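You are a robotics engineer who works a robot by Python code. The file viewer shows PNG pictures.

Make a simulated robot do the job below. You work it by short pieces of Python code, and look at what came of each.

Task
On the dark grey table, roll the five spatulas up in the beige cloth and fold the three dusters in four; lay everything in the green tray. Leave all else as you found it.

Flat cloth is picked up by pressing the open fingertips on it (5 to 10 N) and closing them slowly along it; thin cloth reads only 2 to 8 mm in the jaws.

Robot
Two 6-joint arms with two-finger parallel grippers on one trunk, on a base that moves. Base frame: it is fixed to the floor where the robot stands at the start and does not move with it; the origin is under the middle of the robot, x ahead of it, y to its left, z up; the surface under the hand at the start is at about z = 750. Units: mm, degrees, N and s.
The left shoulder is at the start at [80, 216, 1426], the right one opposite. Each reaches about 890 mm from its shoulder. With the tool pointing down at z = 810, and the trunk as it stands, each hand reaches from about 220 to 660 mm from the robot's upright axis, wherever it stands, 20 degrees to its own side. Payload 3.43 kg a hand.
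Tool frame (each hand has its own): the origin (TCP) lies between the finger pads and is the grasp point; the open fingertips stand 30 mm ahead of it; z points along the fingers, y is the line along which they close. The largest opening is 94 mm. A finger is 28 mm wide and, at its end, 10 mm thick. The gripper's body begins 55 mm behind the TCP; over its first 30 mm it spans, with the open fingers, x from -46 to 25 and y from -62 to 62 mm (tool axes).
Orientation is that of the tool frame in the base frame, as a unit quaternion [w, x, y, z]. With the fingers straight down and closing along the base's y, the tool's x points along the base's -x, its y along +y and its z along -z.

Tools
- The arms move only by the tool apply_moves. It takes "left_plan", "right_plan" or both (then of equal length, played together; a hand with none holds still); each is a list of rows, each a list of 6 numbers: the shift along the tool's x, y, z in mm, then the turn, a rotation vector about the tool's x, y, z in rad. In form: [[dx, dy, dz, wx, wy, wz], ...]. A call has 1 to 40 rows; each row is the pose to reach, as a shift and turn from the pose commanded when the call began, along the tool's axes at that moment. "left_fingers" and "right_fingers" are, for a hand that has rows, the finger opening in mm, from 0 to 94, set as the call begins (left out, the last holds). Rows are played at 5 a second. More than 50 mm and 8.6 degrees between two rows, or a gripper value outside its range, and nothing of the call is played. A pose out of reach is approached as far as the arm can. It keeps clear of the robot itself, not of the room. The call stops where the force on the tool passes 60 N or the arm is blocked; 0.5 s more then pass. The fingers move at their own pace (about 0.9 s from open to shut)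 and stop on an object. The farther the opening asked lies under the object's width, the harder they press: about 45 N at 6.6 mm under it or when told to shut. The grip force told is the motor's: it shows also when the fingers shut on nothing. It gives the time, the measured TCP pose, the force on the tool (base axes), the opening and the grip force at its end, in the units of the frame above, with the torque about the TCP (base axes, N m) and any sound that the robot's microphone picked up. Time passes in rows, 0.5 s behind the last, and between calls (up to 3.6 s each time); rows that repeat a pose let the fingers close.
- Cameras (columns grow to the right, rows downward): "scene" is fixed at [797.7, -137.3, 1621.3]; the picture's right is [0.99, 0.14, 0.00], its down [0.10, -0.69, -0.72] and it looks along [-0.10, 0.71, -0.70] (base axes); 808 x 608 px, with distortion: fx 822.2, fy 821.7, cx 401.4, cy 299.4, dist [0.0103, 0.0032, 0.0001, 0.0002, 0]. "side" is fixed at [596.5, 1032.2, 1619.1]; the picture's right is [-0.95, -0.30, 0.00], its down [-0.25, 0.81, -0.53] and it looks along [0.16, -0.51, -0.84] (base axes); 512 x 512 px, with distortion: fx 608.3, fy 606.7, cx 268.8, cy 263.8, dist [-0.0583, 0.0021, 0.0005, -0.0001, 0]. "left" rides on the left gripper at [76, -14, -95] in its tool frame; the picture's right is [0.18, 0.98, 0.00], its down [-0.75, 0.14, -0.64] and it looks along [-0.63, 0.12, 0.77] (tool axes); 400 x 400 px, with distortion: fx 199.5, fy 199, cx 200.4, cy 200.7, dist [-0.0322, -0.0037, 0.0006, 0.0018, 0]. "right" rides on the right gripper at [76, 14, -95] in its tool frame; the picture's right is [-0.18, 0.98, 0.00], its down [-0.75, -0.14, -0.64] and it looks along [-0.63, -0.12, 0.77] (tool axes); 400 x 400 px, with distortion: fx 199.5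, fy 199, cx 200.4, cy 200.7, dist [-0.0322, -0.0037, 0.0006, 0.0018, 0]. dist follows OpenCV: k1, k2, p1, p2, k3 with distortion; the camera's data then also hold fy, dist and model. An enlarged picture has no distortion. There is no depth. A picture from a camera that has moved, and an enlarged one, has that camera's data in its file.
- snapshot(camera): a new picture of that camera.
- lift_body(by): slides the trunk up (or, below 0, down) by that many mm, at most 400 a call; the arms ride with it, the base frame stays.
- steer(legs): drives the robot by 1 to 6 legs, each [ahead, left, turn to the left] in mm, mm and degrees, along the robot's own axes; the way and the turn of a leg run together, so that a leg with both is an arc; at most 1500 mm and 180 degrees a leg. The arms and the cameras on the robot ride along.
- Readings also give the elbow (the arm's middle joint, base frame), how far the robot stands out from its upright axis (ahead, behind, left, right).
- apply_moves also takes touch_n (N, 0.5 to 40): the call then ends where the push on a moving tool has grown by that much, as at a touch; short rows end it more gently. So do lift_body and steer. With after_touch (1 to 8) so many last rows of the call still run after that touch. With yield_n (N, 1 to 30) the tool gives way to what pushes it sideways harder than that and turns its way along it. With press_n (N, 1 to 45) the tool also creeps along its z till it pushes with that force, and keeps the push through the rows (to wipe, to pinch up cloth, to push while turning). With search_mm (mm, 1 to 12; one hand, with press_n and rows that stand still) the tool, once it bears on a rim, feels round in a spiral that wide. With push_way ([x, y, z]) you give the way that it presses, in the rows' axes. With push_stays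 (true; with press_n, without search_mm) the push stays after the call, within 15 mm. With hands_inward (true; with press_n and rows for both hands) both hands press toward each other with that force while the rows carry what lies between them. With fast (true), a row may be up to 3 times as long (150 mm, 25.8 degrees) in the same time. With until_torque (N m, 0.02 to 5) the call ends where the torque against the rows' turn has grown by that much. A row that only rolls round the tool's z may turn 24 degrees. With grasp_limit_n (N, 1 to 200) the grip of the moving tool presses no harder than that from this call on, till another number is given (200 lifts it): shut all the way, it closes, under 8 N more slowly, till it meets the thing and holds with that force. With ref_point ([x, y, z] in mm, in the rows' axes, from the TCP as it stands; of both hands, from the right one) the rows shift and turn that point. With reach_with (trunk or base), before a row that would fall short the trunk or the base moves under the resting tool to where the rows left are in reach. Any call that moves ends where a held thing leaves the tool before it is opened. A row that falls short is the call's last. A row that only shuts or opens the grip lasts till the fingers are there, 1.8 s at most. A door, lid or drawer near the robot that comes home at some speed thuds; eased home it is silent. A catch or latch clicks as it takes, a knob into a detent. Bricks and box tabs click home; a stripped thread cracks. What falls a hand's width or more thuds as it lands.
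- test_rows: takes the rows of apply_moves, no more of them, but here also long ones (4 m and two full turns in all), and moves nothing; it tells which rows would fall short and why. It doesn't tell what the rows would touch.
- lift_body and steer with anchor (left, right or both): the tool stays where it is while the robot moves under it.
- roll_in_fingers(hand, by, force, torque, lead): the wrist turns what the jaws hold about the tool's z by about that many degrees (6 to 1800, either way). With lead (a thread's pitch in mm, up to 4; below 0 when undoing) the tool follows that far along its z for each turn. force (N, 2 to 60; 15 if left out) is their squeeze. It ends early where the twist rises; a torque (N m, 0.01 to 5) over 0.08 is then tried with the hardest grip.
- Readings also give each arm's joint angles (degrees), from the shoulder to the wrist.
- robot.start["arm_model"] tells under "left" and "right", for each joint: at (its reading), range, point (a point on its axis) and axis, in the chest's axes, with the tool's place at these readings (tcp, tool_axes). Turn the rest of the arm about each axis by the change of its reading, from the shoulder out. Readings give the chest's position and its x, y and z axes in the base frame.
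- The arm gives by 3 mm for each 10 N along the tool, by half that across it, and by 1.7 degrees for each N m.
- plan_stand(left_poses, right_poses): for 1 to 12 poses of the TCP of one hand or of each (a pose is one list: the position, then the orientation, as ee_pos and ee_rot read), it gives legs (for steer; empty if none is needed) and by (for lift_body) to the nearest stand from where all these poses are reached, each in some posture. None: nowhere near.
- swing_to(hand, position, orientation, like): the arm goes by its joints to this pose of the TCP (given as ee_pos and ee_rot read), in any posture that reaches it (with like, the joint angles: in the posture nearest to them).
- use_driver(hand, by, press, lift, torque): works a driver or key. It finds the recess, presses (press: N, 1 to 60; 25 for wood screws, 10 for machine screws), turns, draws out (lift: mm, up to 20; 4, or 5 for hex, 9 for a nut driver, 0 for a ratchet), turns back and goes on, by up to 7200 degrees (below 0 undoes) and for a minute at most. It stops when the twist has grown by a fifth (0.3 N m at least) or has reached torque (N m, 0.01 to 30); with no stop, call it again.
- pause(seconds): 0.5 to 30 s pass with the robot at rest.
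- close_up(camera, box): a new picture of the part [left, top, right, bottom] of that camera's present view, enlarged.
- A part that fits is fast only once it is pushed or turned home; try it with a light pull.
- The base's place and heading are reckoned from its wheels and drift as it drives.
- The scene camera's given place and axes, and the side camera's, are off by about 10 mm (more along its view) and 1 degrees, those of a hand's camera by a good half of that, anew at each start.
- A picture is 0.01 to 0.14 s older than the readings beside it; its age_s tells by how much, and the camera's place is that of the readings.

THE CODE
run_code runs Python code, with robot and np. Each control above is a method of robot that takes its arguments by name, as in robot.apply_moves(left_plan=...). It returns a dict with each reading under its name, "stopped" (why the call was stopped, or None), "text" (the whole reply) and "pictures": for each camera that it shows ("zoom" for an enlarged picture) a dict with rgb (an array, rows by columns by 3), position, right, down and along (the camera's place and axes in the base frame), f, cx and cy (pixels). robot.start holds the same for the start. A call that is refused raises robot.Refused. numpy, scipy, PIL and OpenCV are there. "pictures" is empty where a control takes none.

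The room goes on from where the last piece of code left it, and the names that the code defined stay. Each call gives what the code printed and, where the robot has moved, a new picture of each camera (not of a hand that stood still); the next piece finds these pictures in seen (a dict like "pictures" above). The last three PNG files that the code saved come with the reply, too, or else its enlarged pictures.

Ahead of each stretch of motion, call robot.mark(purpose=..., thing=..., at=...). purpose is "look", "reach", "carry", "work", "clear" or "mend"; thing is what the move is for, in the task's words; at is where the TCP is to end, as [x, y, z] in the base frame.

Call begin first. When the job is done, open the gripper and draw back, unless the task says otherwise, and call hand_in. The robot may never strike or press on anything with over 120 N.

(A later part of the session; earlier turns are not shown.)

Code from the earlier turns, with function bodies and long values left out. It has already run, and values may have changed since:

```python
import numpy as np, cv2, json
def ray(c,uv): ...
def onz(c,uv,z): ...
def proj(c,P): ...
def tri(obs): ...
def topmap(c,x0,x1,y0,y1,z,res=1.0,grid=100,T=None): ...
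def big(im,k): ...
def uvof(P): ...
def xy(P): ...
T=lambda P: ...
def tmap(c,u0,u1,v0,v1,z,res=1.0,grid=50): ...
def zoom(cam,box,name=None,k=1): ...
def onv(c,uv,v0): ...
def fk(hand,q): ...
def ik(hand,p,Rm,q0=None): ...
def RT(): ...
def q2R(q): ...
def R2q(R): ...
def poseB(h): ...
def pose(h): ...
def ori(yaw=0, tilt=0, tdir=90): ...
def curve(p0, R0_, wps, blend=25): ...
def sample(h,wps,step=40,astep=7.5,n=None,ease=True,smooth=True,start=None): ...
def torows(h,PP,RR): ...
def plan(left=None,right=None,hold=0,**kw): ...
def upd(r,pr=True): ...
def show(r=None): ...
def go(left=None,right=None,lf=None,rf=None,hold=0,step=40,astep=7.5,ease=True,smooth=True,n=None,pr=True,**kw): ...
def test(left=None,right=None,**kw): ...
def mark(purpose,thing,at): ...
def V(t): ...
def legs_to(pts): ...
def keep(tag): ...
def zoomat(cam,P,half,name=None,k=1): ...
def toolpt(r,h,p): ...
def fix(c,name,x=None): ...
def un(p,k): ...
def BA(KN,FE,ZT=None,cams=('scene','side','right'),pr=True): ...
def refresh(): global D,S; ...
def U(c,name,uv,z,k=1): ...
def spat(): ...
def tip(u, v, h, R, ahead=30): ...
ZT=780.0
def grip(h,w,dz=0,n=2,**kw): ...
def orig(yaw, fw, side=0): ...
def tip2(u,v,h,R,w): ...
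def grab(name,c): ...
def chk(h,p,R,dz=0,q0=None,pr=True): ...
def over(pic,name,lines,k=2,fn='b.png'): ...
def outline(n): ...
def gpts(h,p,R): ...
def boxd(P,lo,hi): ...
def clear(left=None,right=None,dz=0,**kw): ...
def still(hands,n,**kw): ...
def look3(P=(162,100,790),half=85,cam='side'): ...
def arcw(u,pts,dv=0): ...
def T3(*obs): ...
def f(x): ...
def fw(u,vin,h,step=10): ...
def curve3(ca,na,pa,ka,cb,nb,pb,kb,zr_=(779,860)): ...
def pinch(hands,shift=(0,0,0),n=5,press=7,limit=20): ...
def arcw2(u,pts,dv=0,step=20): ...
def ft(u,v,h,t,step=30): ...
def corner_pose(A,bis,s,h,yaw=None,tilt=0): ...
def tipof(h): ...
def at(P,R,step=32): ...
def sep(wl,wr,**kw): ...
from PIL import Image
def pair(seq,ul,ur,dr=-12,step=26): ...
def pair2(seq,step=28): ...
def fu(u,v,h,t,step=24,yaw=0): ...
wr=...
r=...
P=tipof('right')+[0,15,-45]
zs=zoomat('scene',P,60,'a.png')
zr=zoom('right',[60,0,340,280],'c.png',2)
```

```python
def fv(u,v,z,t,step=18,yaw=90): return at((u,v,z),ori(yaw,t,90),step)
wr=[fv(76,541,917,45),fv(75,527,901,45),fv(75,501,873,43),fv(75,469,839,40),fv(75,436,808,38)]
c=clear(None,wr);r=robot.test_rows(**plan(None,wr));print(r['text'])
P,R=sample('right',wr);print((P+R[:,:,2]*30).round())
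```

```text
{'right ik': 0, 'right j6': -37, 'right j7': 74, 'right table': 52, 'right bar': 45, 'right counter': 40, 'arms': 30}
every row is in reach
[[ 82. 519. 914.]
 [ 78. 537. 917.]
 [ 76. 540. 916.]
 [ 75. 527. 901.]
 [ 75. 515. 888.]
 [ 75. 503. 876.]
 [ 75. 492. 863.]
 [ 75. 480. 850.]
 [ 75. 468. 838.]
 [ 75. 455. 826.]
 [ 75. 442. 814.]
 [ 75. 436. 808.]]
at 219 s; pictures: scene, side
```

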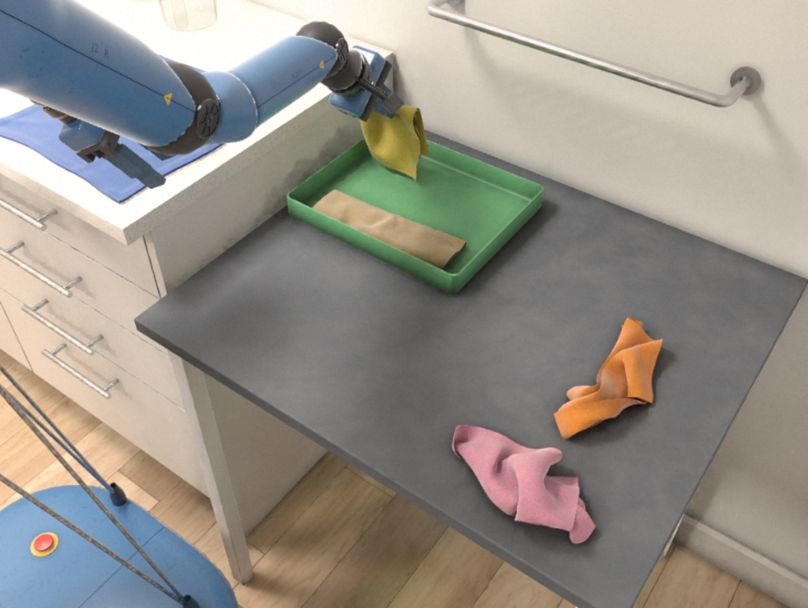

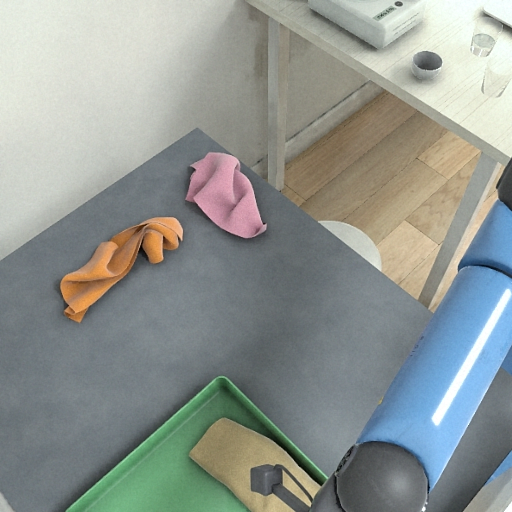

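```python
wr=[fv(76,541,918,45,10),fv(75,526,902,45,13),fv(75,499,873,43),fv(75,468,839,40),fv(75,437,809,38)]
mark('carry','yellow duster',wr[-1][0]);r=go(None,wr);print(tipof('right'))
P=np.array([80,470,800.])
zs=zoomat('scene',P,55,'a.png');zr=zoom('right',[40,20,320,300],'c.png',2)
```

```text
t 222.5 stopped None chest z 1425.3
  left [  -6.    92.  1010.1] z [0.37, 0.44, -0.82] y [0.4, -0.87, -0.28] F [0.5 1.9 0.5] w 37.3 g 0.1 q [-39.1, -10.9, 0.0, 128.8, 0.1, -83.0, 150.1] elb [-271.8 -226.6 1063. ]
  right [ 74.4 419.2 832.7] z [-0.0, 0.62, -0.78] y [-0.0, -0.78, -0.62] F [-2.7  2.3  0.5] w 9.2 g 17.4 q [-12.6, 32.5, 0.0, 37.1, -13.4, -32.6, -69.1] elb [ 133.4   13.9 1140. ]
[ 74.3 437.8 809.2]
at 223 s; pictures: scene, right, side, a.png, c.png
```

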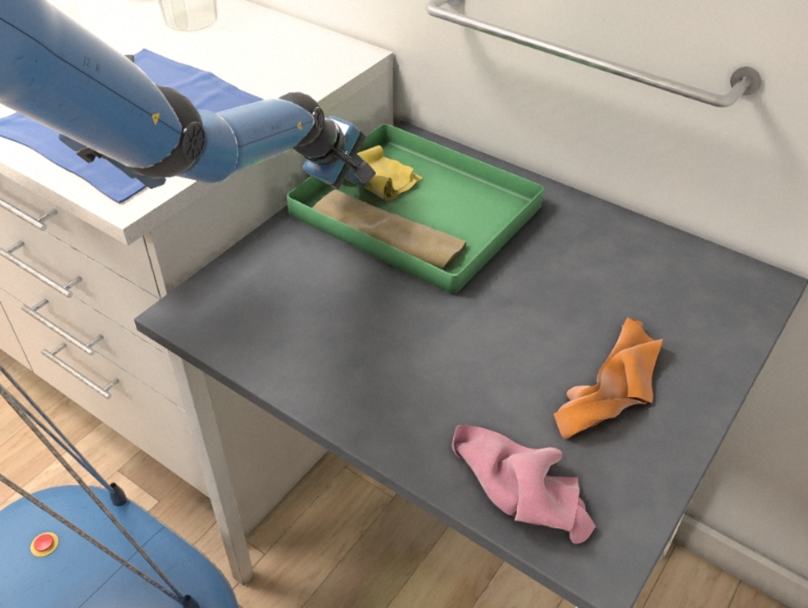

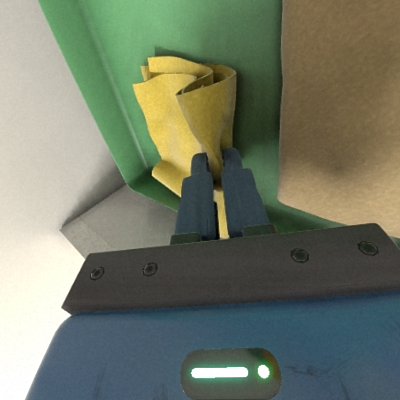

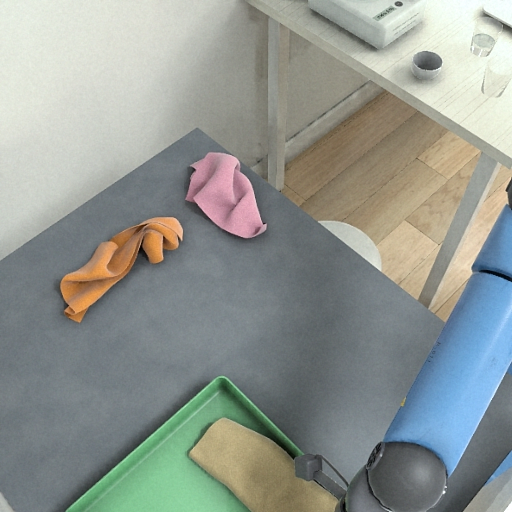

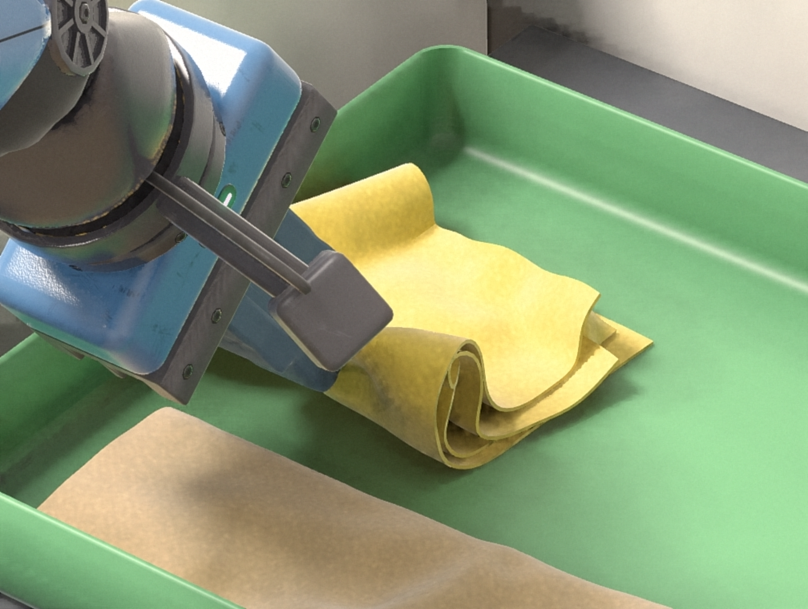

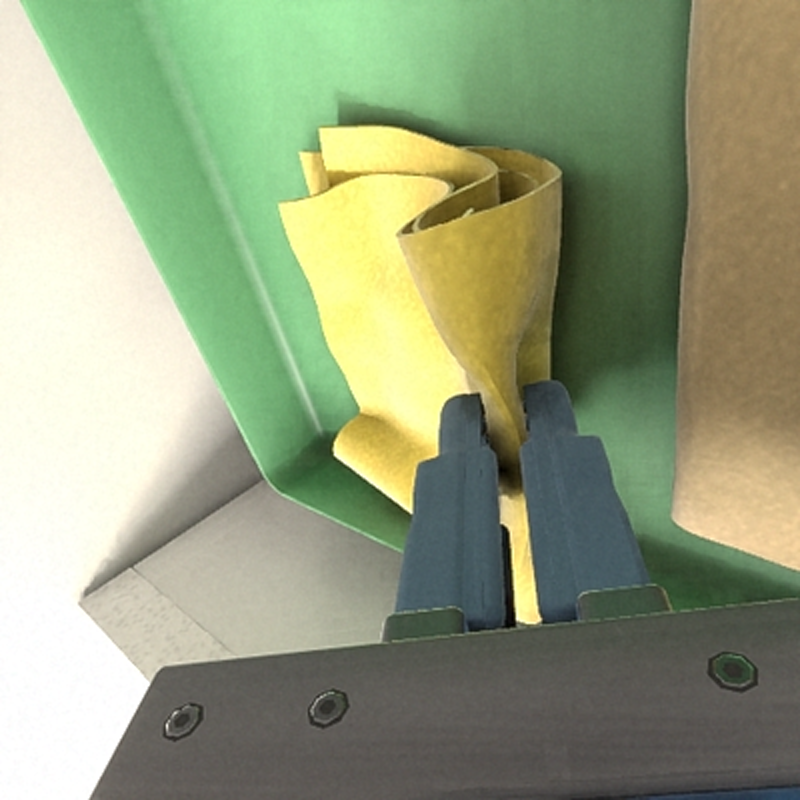

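```python
print('fold top',T3((zs,'scene',(470,341),1),(zr,'right',(399,236),2)))
print('l1',T3((zs,'scene',(599,294),1),(zr,'right',(279,203),2)))
print('l2',T3((zs,'scene',(617,358),1),(zr,'right',(320,128),2)))
print('l4',U(zs,'scene',(653,343),784))
curve3(zs,'scene',[(437,400),(437,440),(445,462),(470,468)],1,zr,'right',[(470,212),(520,197),(555,180),(562,168),(550,155),(520,148)],2,(780,840))
print('roll edge',U(zs,'scene',[(172,408),(300,455),(440,520),(520,550),(660,603)],800).round())
print('tube',T3((zs,'scene',(412,165),1),(zr,'right',(333,448),2)))
```

```text
fold top (array([126.9, 441.2, 825.6]), [1.5, 1.5])
l1 (array([131.6, 500.1, 810.7]), [1.5, 1.5])
l2 (array([144.3, 492.5, 796.7]), [1.5, 1.5])
l4 [[140.1 517.6 784. ]]
(437, 400) [130.7 418.5 817.8] 0.1
(437, 440) [130.4 418.6 803. ] 6.5
(445, 462) [127.5 426.3 788.8] 8.6
(470, 468) [129.4 436.2 781.2] 0.2
roll edge [[ 55. 388. 800.]
 [100. 392. 800.]
 [151. 392. 800.]
 [178. 394. 800.]
 [225. 398. 800.]]
tube (array([ 56.8, 507.7, 820.7]), [1.7, 1.7])
at 223 s; pictures: none, as the robot has not moved
```

```python
wr=[fv(74,427,804,42,8),fv(73,415,803,44,8)]
c=clear(None,wr)
mark('carry','yellow duster',wr[-1][0]);r=go(None,wr);print(tipof('right'))
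zs=zoomat('scene',P,55,'a.png');zr=zoom('right',[40,20,320,300],'c.png',2)
```

```text
{'right ik': 0, 'right j6': -32, 'right j7': 68, 'right counter': 39, 'right table': 36, 'arms': 37}
t 224.1 stopped None chest z 1425.3
  left [  -5.9   91.9 1010.1] z [0.37, 0.44, -0.82] y [0.4, -0.87, -0.28] F [0.6 1.8 0.6] w 37.3 g 0.1 q [-39.1, -10.9, 0.0, 128.8, 0.1, -83.0, 150.1] elb [-271.8 -226.6 1063. ]
  right [ 73.7 393.1 824. ] z [-0.0, 0.69, -0.72] y [-0.0, -0.72, -0.69] F [-2.   1.7 -0.6] w 9.2 g 17.2 q [-13.7, 24.2, 0.0, 47.0, -18.0, -29.5, -64.6] elb [ 139.4  -29.7 1110. ]
[ 73.5 413.7 802.3]
at 224 s; pictures: scene, right, side, a.png, c.png
```

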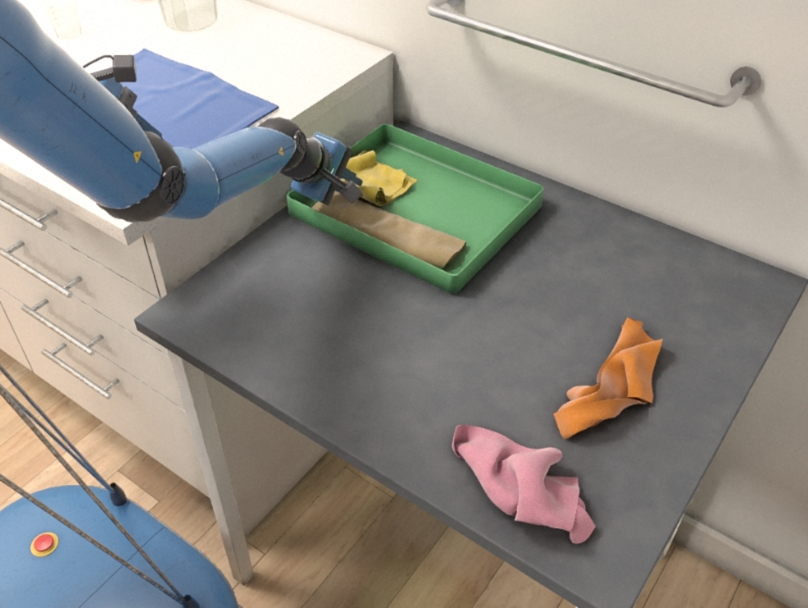

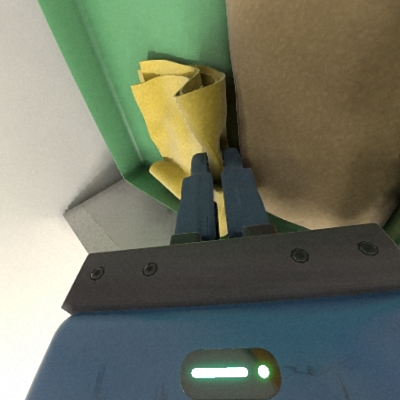

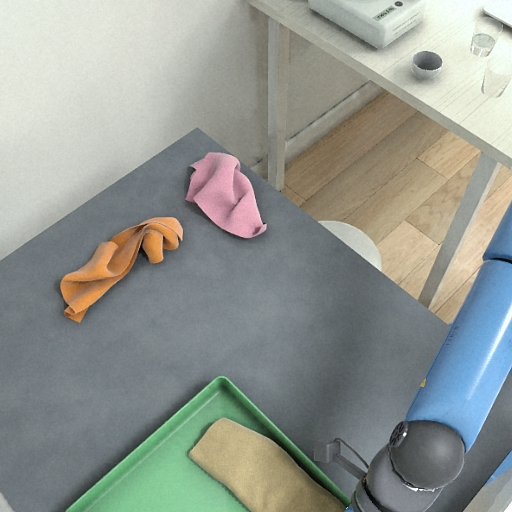

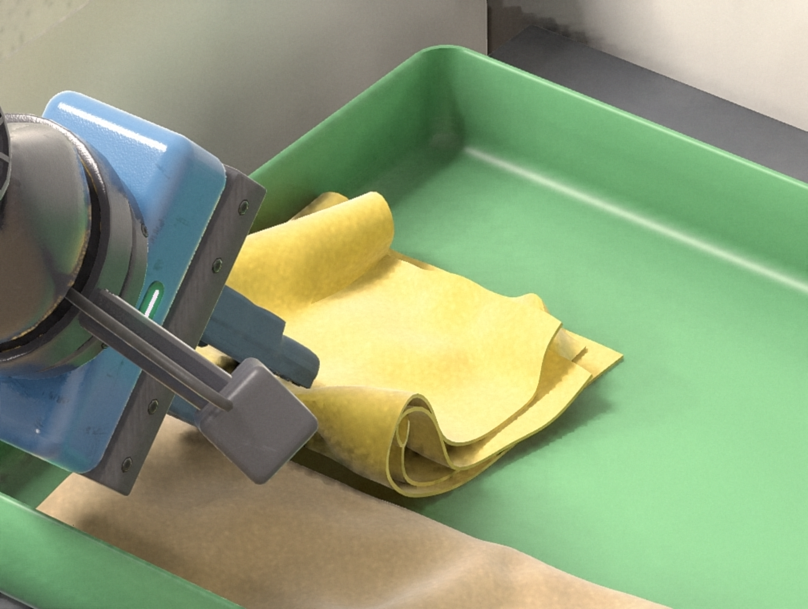

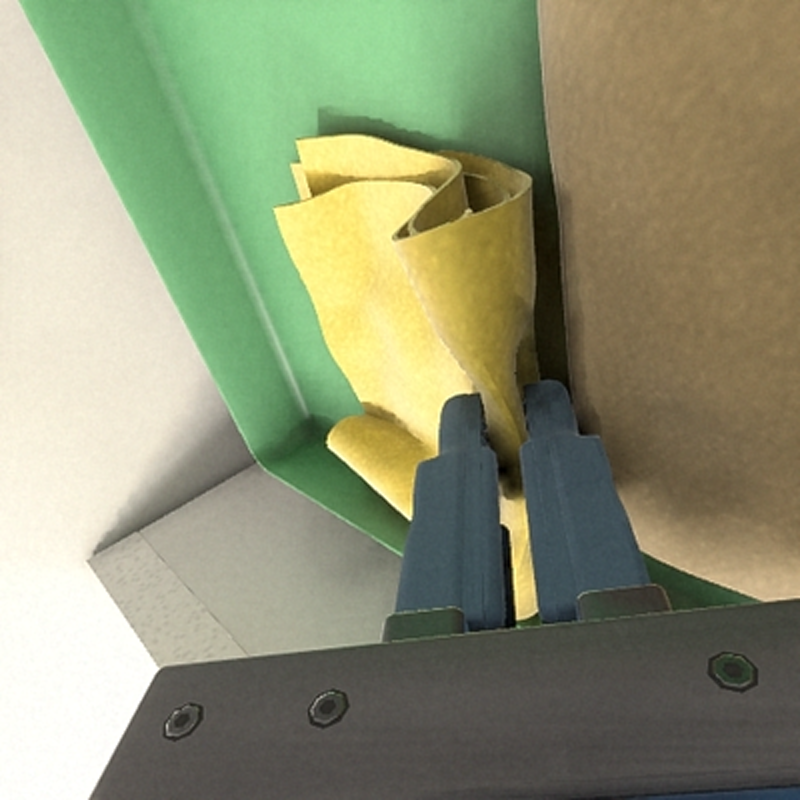

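```python
p,R=pose('right')
up=-R[:,1]
wr=[(p+up*9,R,2.6),(p+up*12-R[:,2]*22+[0,0,10],R,14),fv(80,420,868,36,25)]
c=clear(None,wr)
mark('clear','yellow duster',wr[-1][0]);r=go(None,wr,rf=28);print(tipof('right'))
zs=zoomat('scene',P,55,'a.png');zr=zoom('right',[60,0,340,280],'c.png',2)
```

```text
{'right ik': 0, 'right j6': -52, 'right j7': 75, 'right counter': 40, 'right table': 36, 'arms': 39}
t 226.4 stopped None chest z 1425.3
  left [  -6.   92. 1010.] z [0.37, 0.44, -0.82] y [0.4, -0.87, -0.28] F [0.5 1.9 0.7] w 37.3 g 0.1 q [-39.1, -10.9, 0.0, 128.8, 0.1, -83.0, 150.1] elb [-271.8 -226.6 1063. ]
  right [ 79.4 402.3 892.9] z [0.01, 0.59, -0.81] y [-0.0, -0.81, -0.59] F [-1.9  0.3 -0.2] w 28.4 g 0.0 q [-12.5, 24.5, 0.0, 62.8, -9.1, -52.3, -74.8] elb [ 142.4  -26.9 1111. ]
[ 79.6 419.9 868.6]
at 226 s; pictures: scene, right, side, a.png, c.png
```

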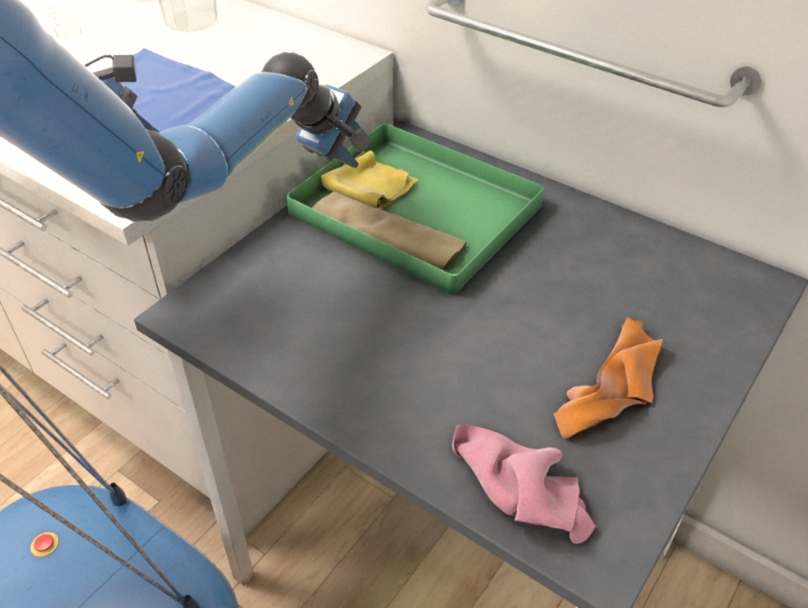

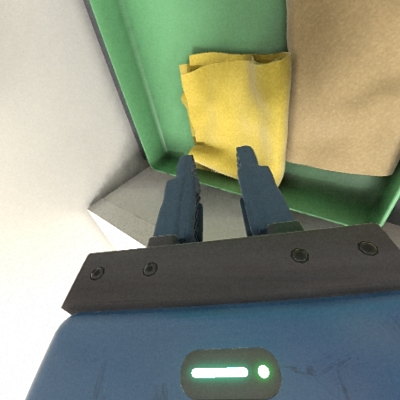

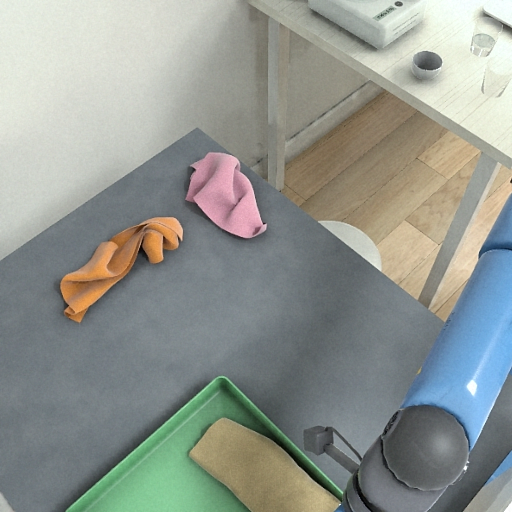

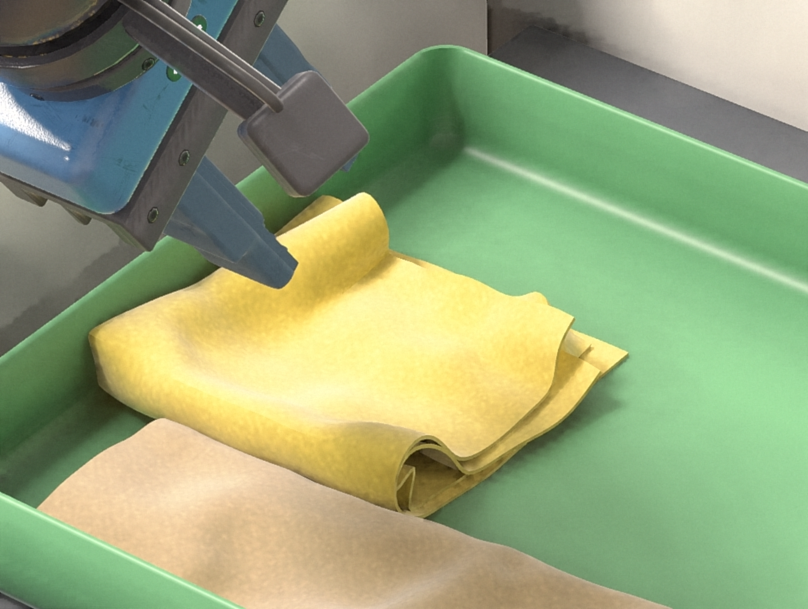

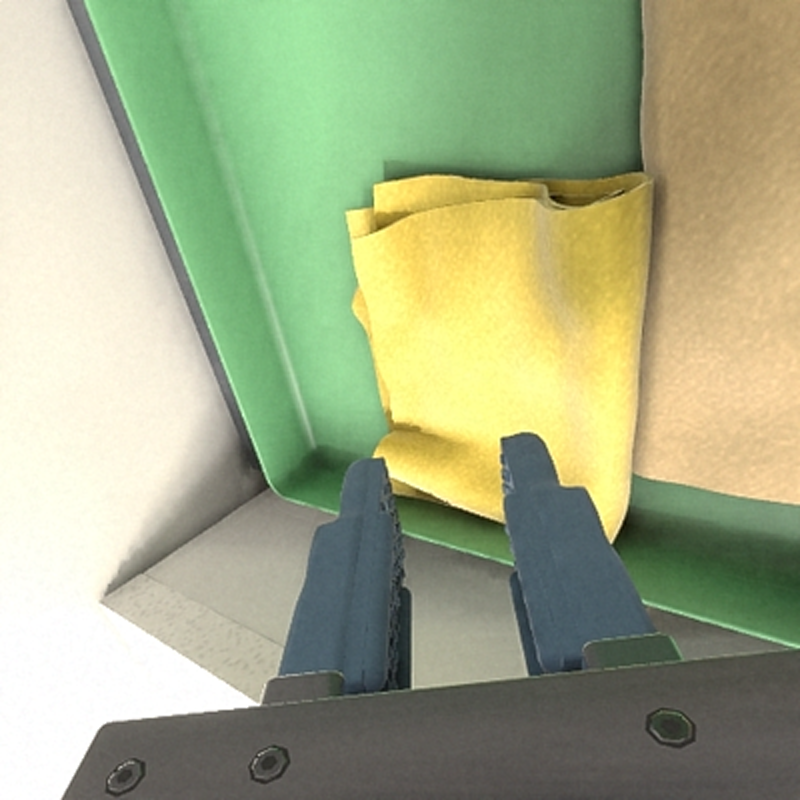

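```python
zs=zoomat('scene',P,55,'a.png');zr=zoom('right',[150,70,350,290],'c.png',2)
Image.fromarray(tmap(fix(zs,'scene'),-10,180,370,540,795,0.25,10)).save('b.png')
```

```text
at 226 s; pictures: a.png, c.png, b.png
```

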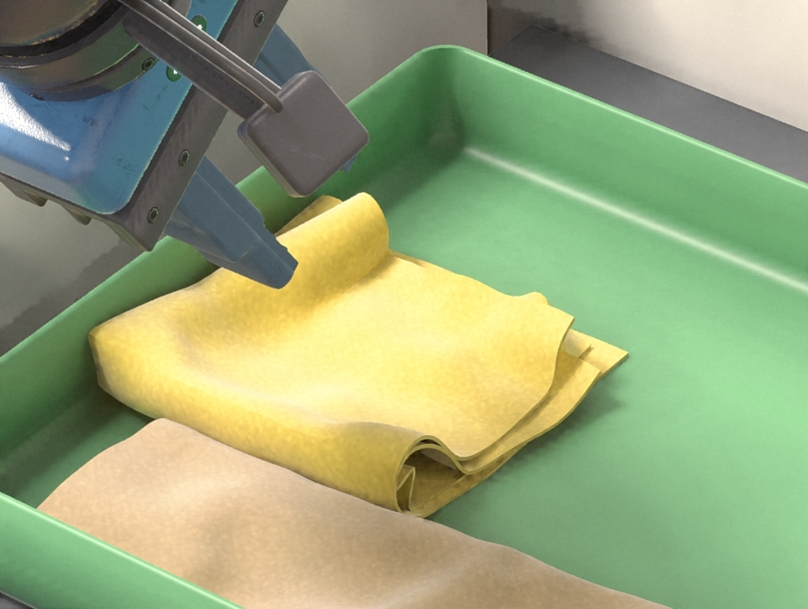

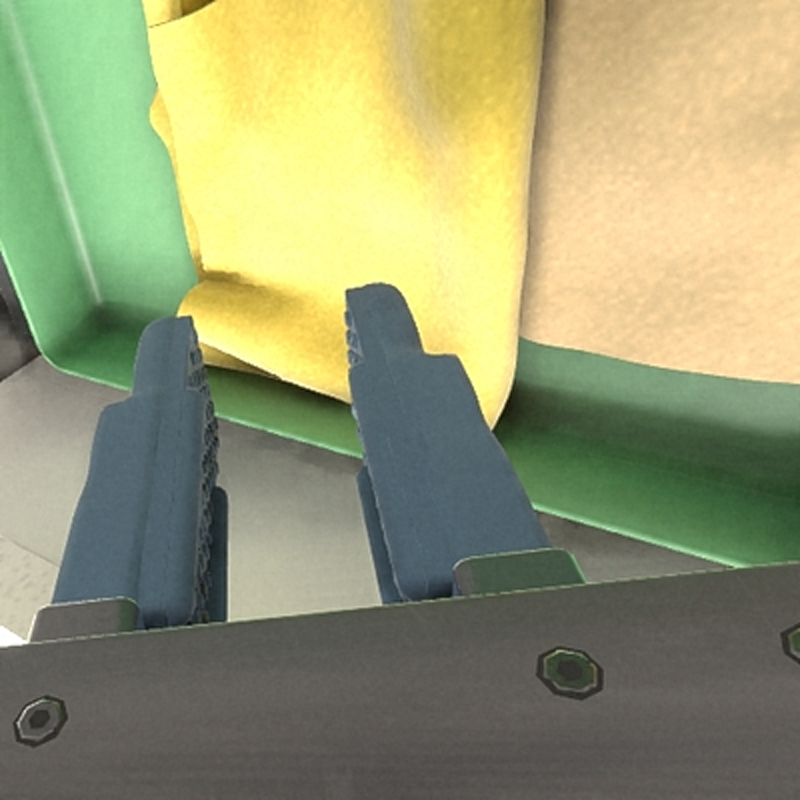

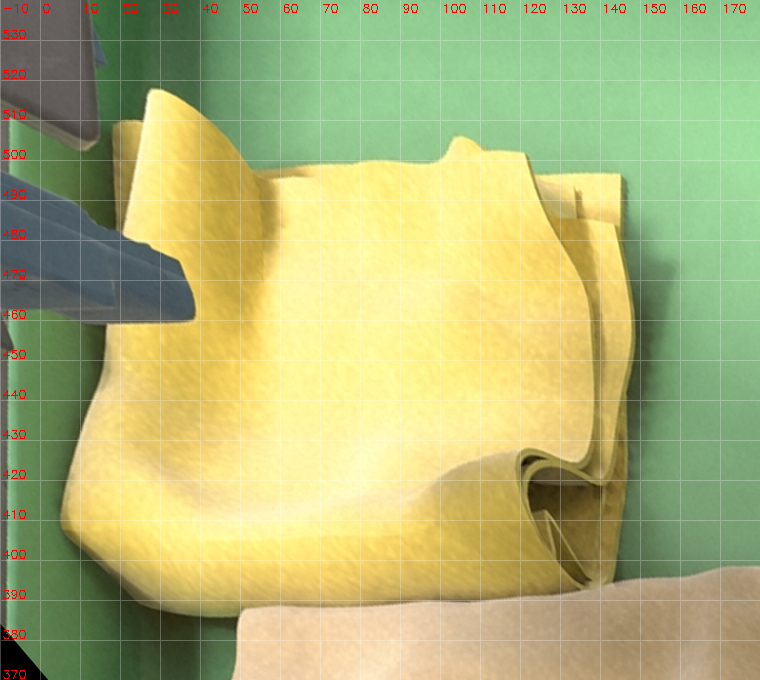

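```python
Po=(612,290,795);Pp=(585,70,795)
so=zoomat('scene',Po,72,'a.png',k=1.3);do=zoomat('side',Po,68,'b.png',k=1.8)
```

```text
at 226 s; pictures: a.png, b.png
```

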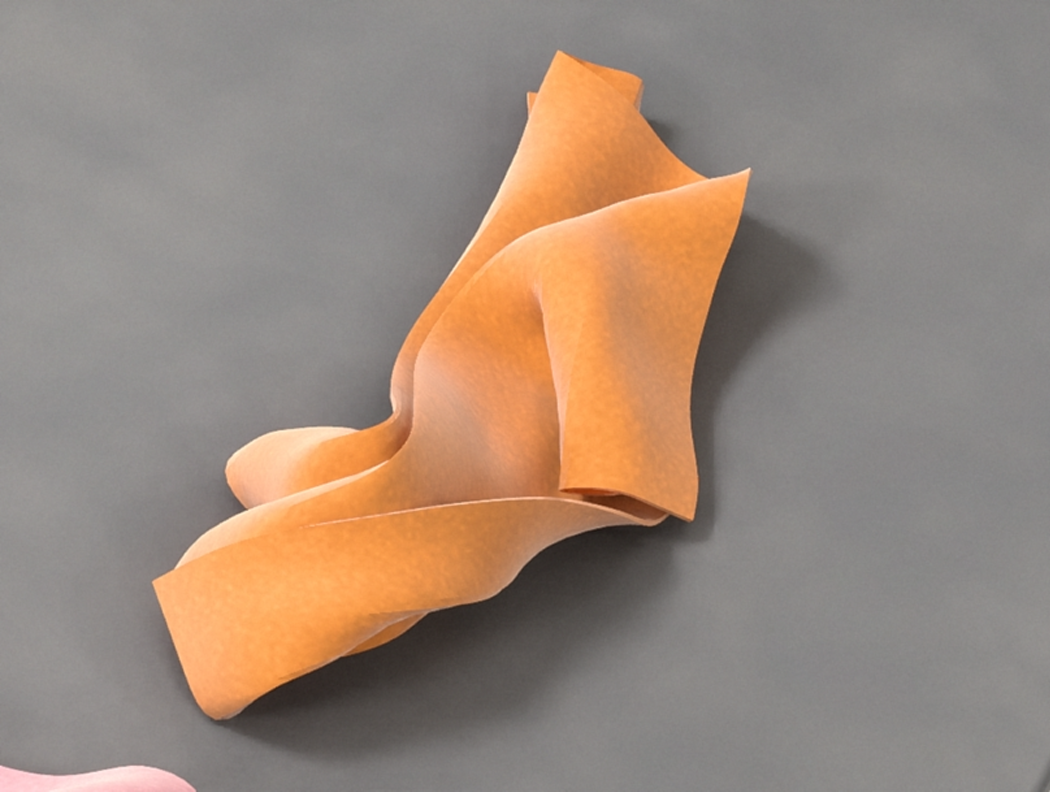

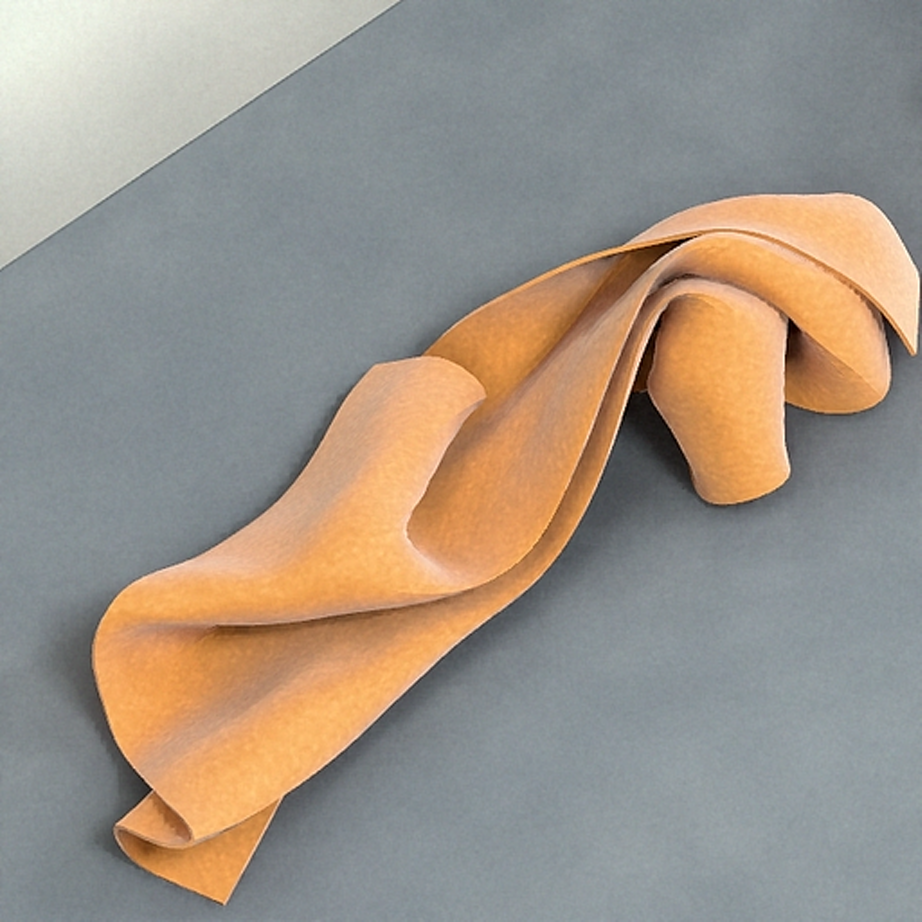

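```python
sp=zoomat('scene',Pp,72,'a.png',k=1.3);dp=zoomat('side',Pp,52,'b.png',k=1.8)
```

```text
at 226 s; pictures: a.png, b.png
```

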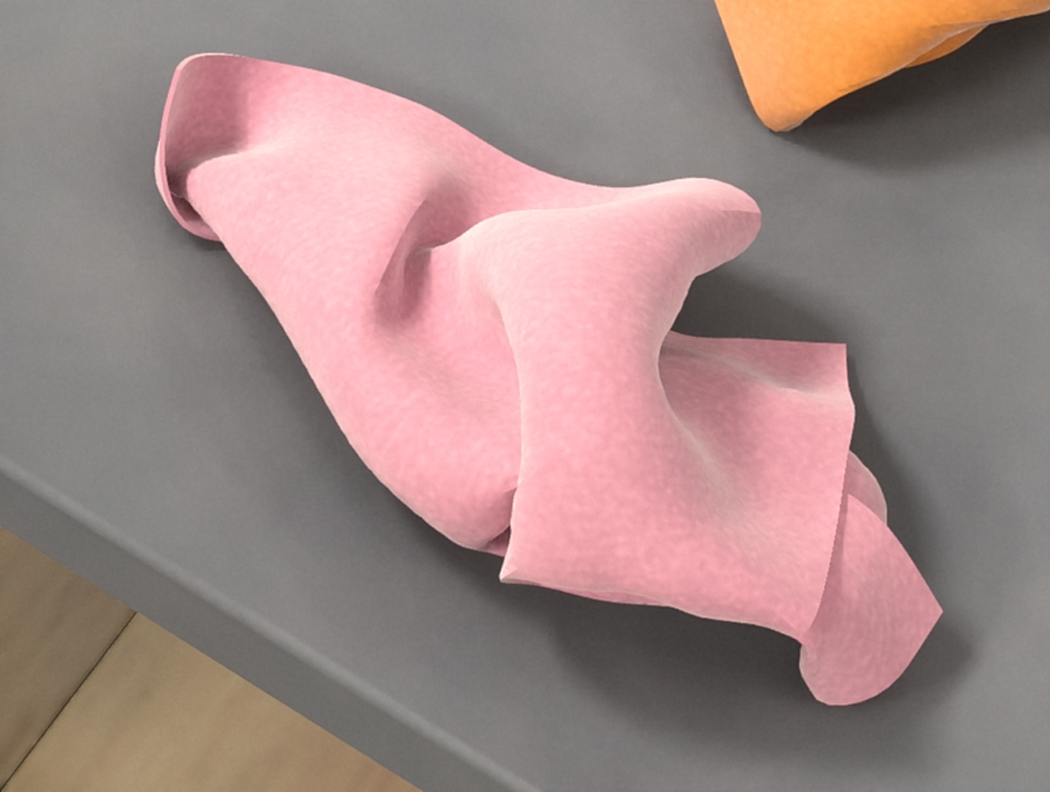

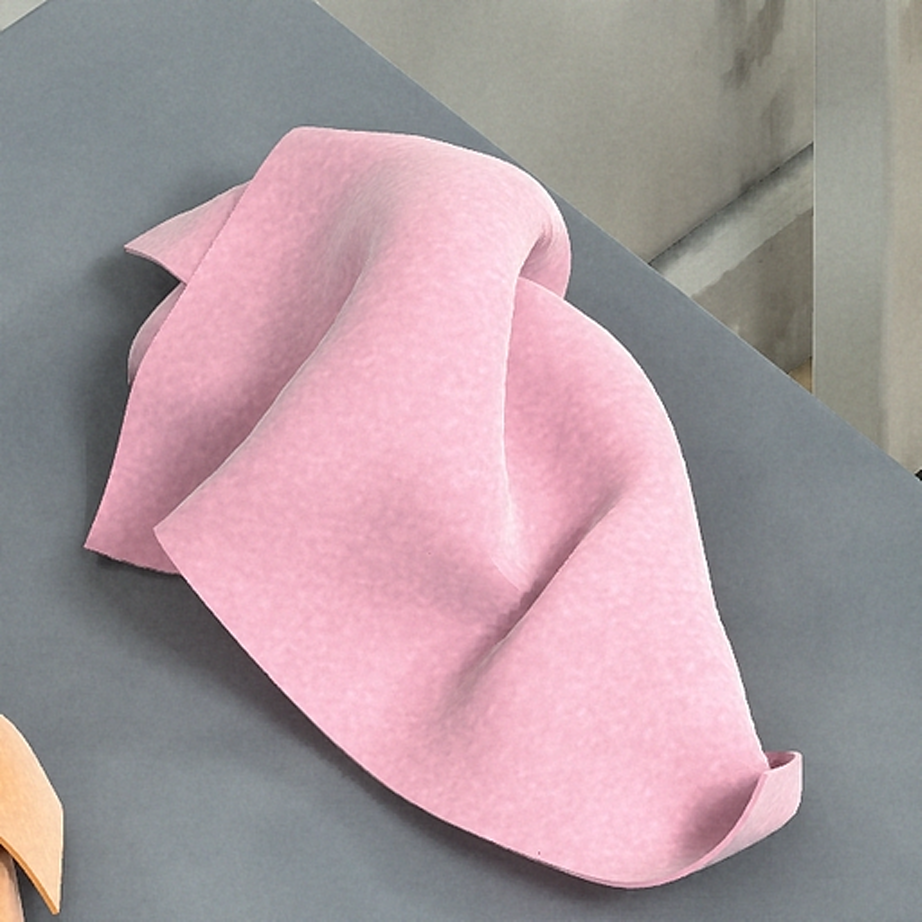

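```python
def t2(a,b,A,B): 
    p,e=T3((A,'scene',a,1.3),(B,'side',b,1.8));return p.round(1),e
print('O1',t2((153,583),(913,352),so,do));print('O2',t2((528,93),(225,905),so,do))
print('O1 upper edge');curve3(so,'scene',[(200,560),(250,540),(300,527),(400,510),(480,500),(560,498)],1.3,do,'side',[(913,352),(880,305),(830,265),(770,238),(710,232),(640,243),(560,268),(480,308),(425,352)],1.8)
print('O1 other edge');curve3(so,'scene',[(165,615),(180,655),(195,700),(220,720)],1.3,do,'side',[(913,352),(920,320),(918,282),(900,240),(875,205),(840,193)],1.8)
print('P1',t2((846,345),(86,547),sp,dp));print('P2',t2((942,612),(125,247),sp,dp))
print('P left edge');curve3(sp,'scene',[(330,72),(260,58),(200,53),(180,65),(168,110),(162,160),(170,195),(185,220)],1.3,dp,'side',[(420,810),(520,855),(600,883),(650,886),(700,862),(740,820),(767,770),(790,755),(803,755)],1.8)
print('P1 edges');curve3(sp,'scene',[(847,375),(854,410),(848,460),(835,550),(815,620)],1.3,dp,'side',[(86,547),(110,480),(130,395),(185,282),(250,183),(293,130)],1.8)
print('P2 edges');curve3(sp,'scene',[(915,565),(885,522),(850,493)],1.3,dp,'side',[(125,247),(150,260),(185,283)],1.8)
```

```text
O1 (array([564.7, 192. , 790.9]), [0.4, 0.4])
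O2 (array([565. , 396.4, 781.1]), [0.2, 0.2])
O1 upper edge
(200, 560) [573.4 193.8 804. ] 0.3
(250, 540) [582.3 198.1 813.5] 0.3
(300, 527) [591.1 203.4 819.2] 0.2
(400, 510) [607.8 218.2 822.5] 0.1
(480, 500) [620.4 234.5 818.8] 0.2
(560, 498) [633.3 253.2 810. ] 0.3
O1 other edge
(165, 615) [571.2 184.6 791.7] 0.1
(180, 655) [578.3 179.6 787.8] 0.0
(195, 700) [585.7 174.4 782.2] 0.2
(220, 720) [593.2 171.7 783.8] 0.1
P1 (array([630.8, 129.8, 783.1]), [0.2, 0.2])
P2 (array([677.5,  78.2, 791.1]), [0.1, 0.1])
P left edge
(330, 72) [505.  120.6 792.5] 0.2
(260, 58) [490.8 113.3 794.5] 0.2
(200, 53) [482.9  99.6 805. ] 0.3
(180, 65) [483.6  89.7 811.8] 0.1
(168, 110) [486.4  80.9 807.2] 0.2
(162, 160) [489.6  74.4 798.5] 0.3
(170, 195) [493.8  71.7 792. ] 0.2
(185, 220) [497.9  72.1 785.5] 0.3
P1 edges
(847, 375) [634.9 122.  785. ] 0.1
(854, 410) [641.9 108.  795.5] 0.0
(848, 460) [648.   89.9 805.2] 0.1
(835, 550) [656.   67.1 809. ] 0.2
(815, 620) [660.4  48.7 812. ] 0.2
P2 edges
(915, 565) [669.1  80.6 797.8] 0.2
(885, 522) [660.4  82.7 803. ] 0.3
(850, 493) [651.9  83.  805.5] 0.3
at 226 s; pictures: none, as the robot has not moved
```

```python
print('ridge tip',t2((759,214),(157,528),sp,dp))
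curve3(sp,'scene',[(815,343),(780,341),(740,339),(700,336)],1.3,dp,'side',[(86,547),(110,558),(145,568),(178,574)],1.8)
print('under fold');curve3(sp,'scene',[(852,452),(872,475),(886,505)],1.3,dp,'side',[(128,385),(130,355),(145,320),(165,300),(183,283)],1.8)
a=tmap(fix(sp,'scene'),570,700,50,160,785,0.2,10) if False else None
s1=zoomat('scene',(630,110,790),28,'a.png',k=1.2);d1=zoomat('side',(630,110,790),22,'b.png',k=1.6)
```

```text
ridge tip (array([605.6, 129.5, 811.1]), [0.1, 0.1])
(815, 343) [625.  127.3 782. ] 0.2
(780, 341) [618.5 123.6 781.5] 0.3
(740, 339) [611.2 119.  781.5] 9.2
(700, 336) [603.8 114.8 781.2] 33.3
under fold
(852, 452) [648.4  89.7 809. ] 0.2
(872, 475) [653.   92.3 801.2] 0.1
(886, 505) [656.8  95.2 789.5] 0.5
at 226 s; pictures: a.png, b.png
```

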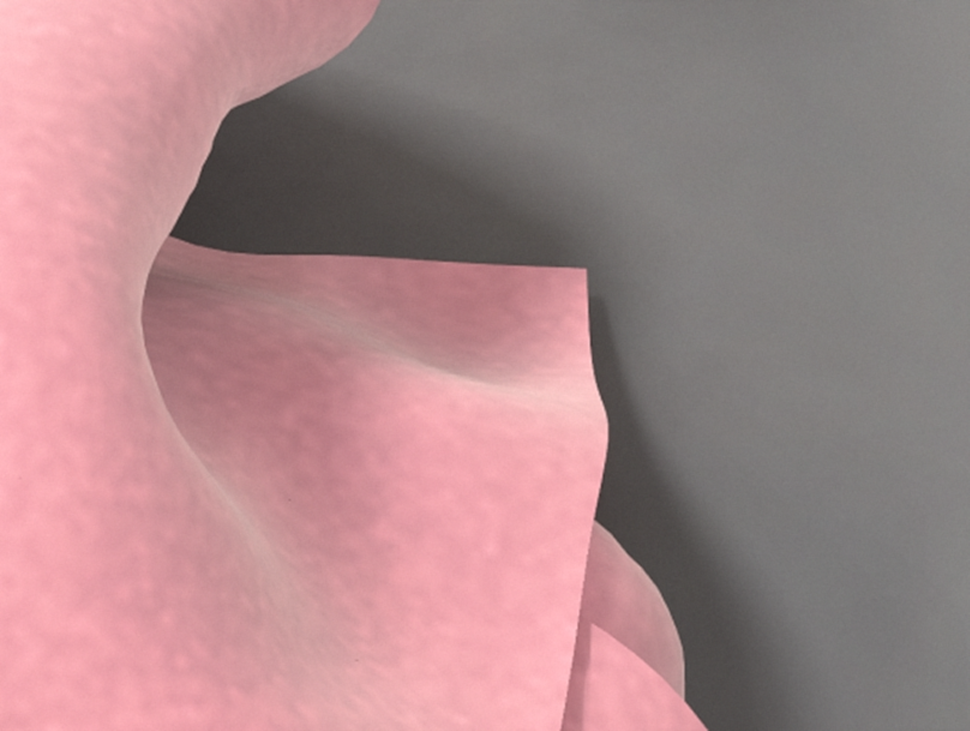

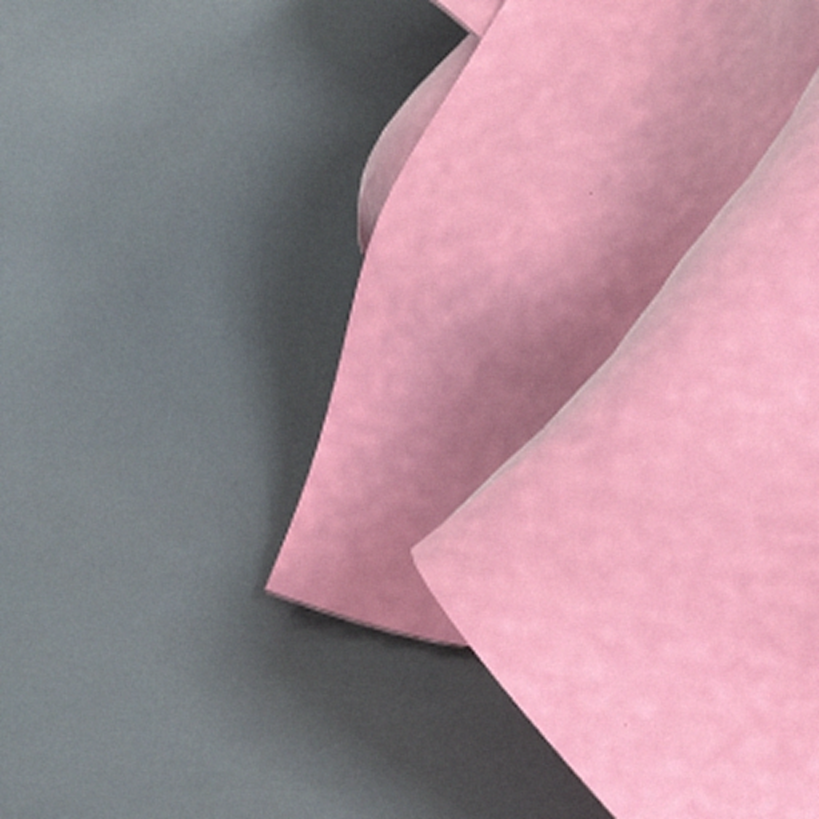

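```python
A=np.array([630.8,129.8]);b=np.array([np.cos(np.radians(252)),np.sin(np.radians(252))]);c=A+b*17.5
Rp=ori(72,2.5,252);pp=tip(c[0],c[1],2.5,Rp)
for dz in (0,-60,-100,-120): chk('right',pp,Rp,dz)
Rq=ori(72,12,36)
wr=[at((200,370,915),ori(86,30,80),42),at((440,220,950),ori(78,20,55),45),at((c[0],c[1],965),Rq,40)]
clear(None,wr);r=robot.test_rows(**plan(None,wr));print(r['text'])
chk('left',*pose('left'),-100)
```

```text
right err 4.9 q [  53.   48.    0.   12.   -2.  -61. -125.] elbow [ 416.  -33. 1209.] wrist [ 624.  119. 1020.]
right err 0.0 q [  53.   37.    0.   45.   -1.  -84. -125.] elbow [ 379.  -61. 1098.] wrist [ 629.  123. 1017.]
right err 0.0 q [  53.   35.    0.   56.   -1.  -93. -126.] elbow [ 373.  -66. 1050.] wrist [ 629.  123. 1017.]
right err 0.0 q [  53.   35.    0.   60.   -1.  -97. -126.] elbow [ 371.  -67. 1029.] wrist [ 629.  123. 1017.]
{'right ik': 0, 'right j6': -99, 'right j7': 126, 'right table': 126, 'arms': 47}
every row is in reach
left err 0.0 q [ -39.   -1.    0.  140.   -0. -104.  150.] elbow [-232. -179.  962.] wrist [ -81.    2. 1178.]
at 226 s; pictures: scene, side
```

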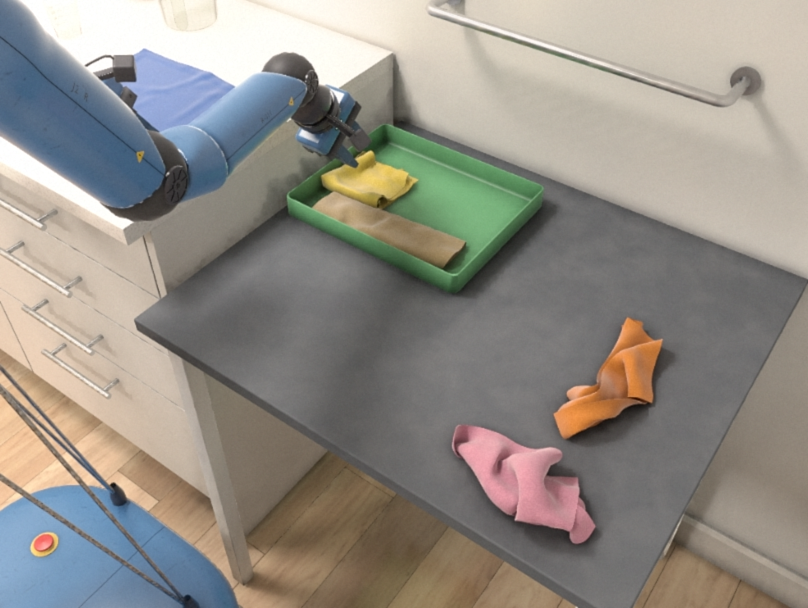

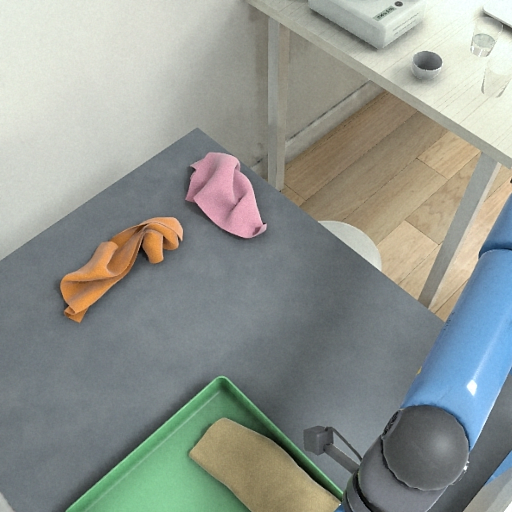

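```python
wr=[at((200,365,900),ori(86,28,80),42),at((440,215,915),ori(78,14,55),45),(pp+[0,0,112],Rp,36)]
cl=clear(None,wr);r=robot.test_rows(**plan(None,wr));print(r['text'])
if 'short' not in r['text']:
    mark('reach','pink duster',pp);r=go(None,wr,rf=23)
    r=upd(robot.lift_body(by=-50))
    zr=zoom('right',[120,50,310,240],'a.png',2)
    Image.fromarray(tmap(fix(zr,'right'),570,690,60,170,783,0.2,10)).save('b.png')
```

```text
{'right ik': 0, 'right j6': -98, 'right j7': 126, 'right table': 124, 'arms': 47}
every row is in reach
t 230.2 stopped None chest z 1425.3
  left [  -5.8   92.  1010. ] z [0.37, 0.44, -0.82] y [0.4, -0.87, -0.28] F [0.6 1.8 0.1] w 37.3 g 0.0 q [-39.1, -10.9, 0.0, 128.8, 0.1, -83.0, 150.1] elb [-271.8 -226.6 1063. ]
  right [626.8 115.4 921.7] z [-0.02, -0.04, -1.0] y [-0.3, -0.95, 0.04] F [-1.5  0.4  0.4] w 23.4 g 0.0 q [53.0, 35.3, 0.0, 57.1, -1.3, -94.4, -126.1] elb [ 373.3  -65.5 1151. ]
t 231.3 stopped None chest z 1375.4
  left [ -5.6  92.4 960.7] z [0.37, 0.44, -0.82] y [0.4, -0.87, -0.28] F [1.2 2.5 0.6] w 37.3 g 0.0 q [-39.0, -10.8, 0.0, 128.8, 0.1, -83.1, 150.0] elb [-271.8 -226.6 1013. ]
  right [626.6 115.6 871.9] z [-0.01, -0.04, -1.0] y [-0.3, -0.95, 0.04] F [-1.9 -0.9 -0.2] w 23.4 g 0.1 q [52.9, 35.2, 0.0, 57.2, -1.4, -94.4, -126.0] elb [ 372.4  -66.  1101. ]
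at 231 s; pictures: scene, right, left, side, a.png, b.png
```

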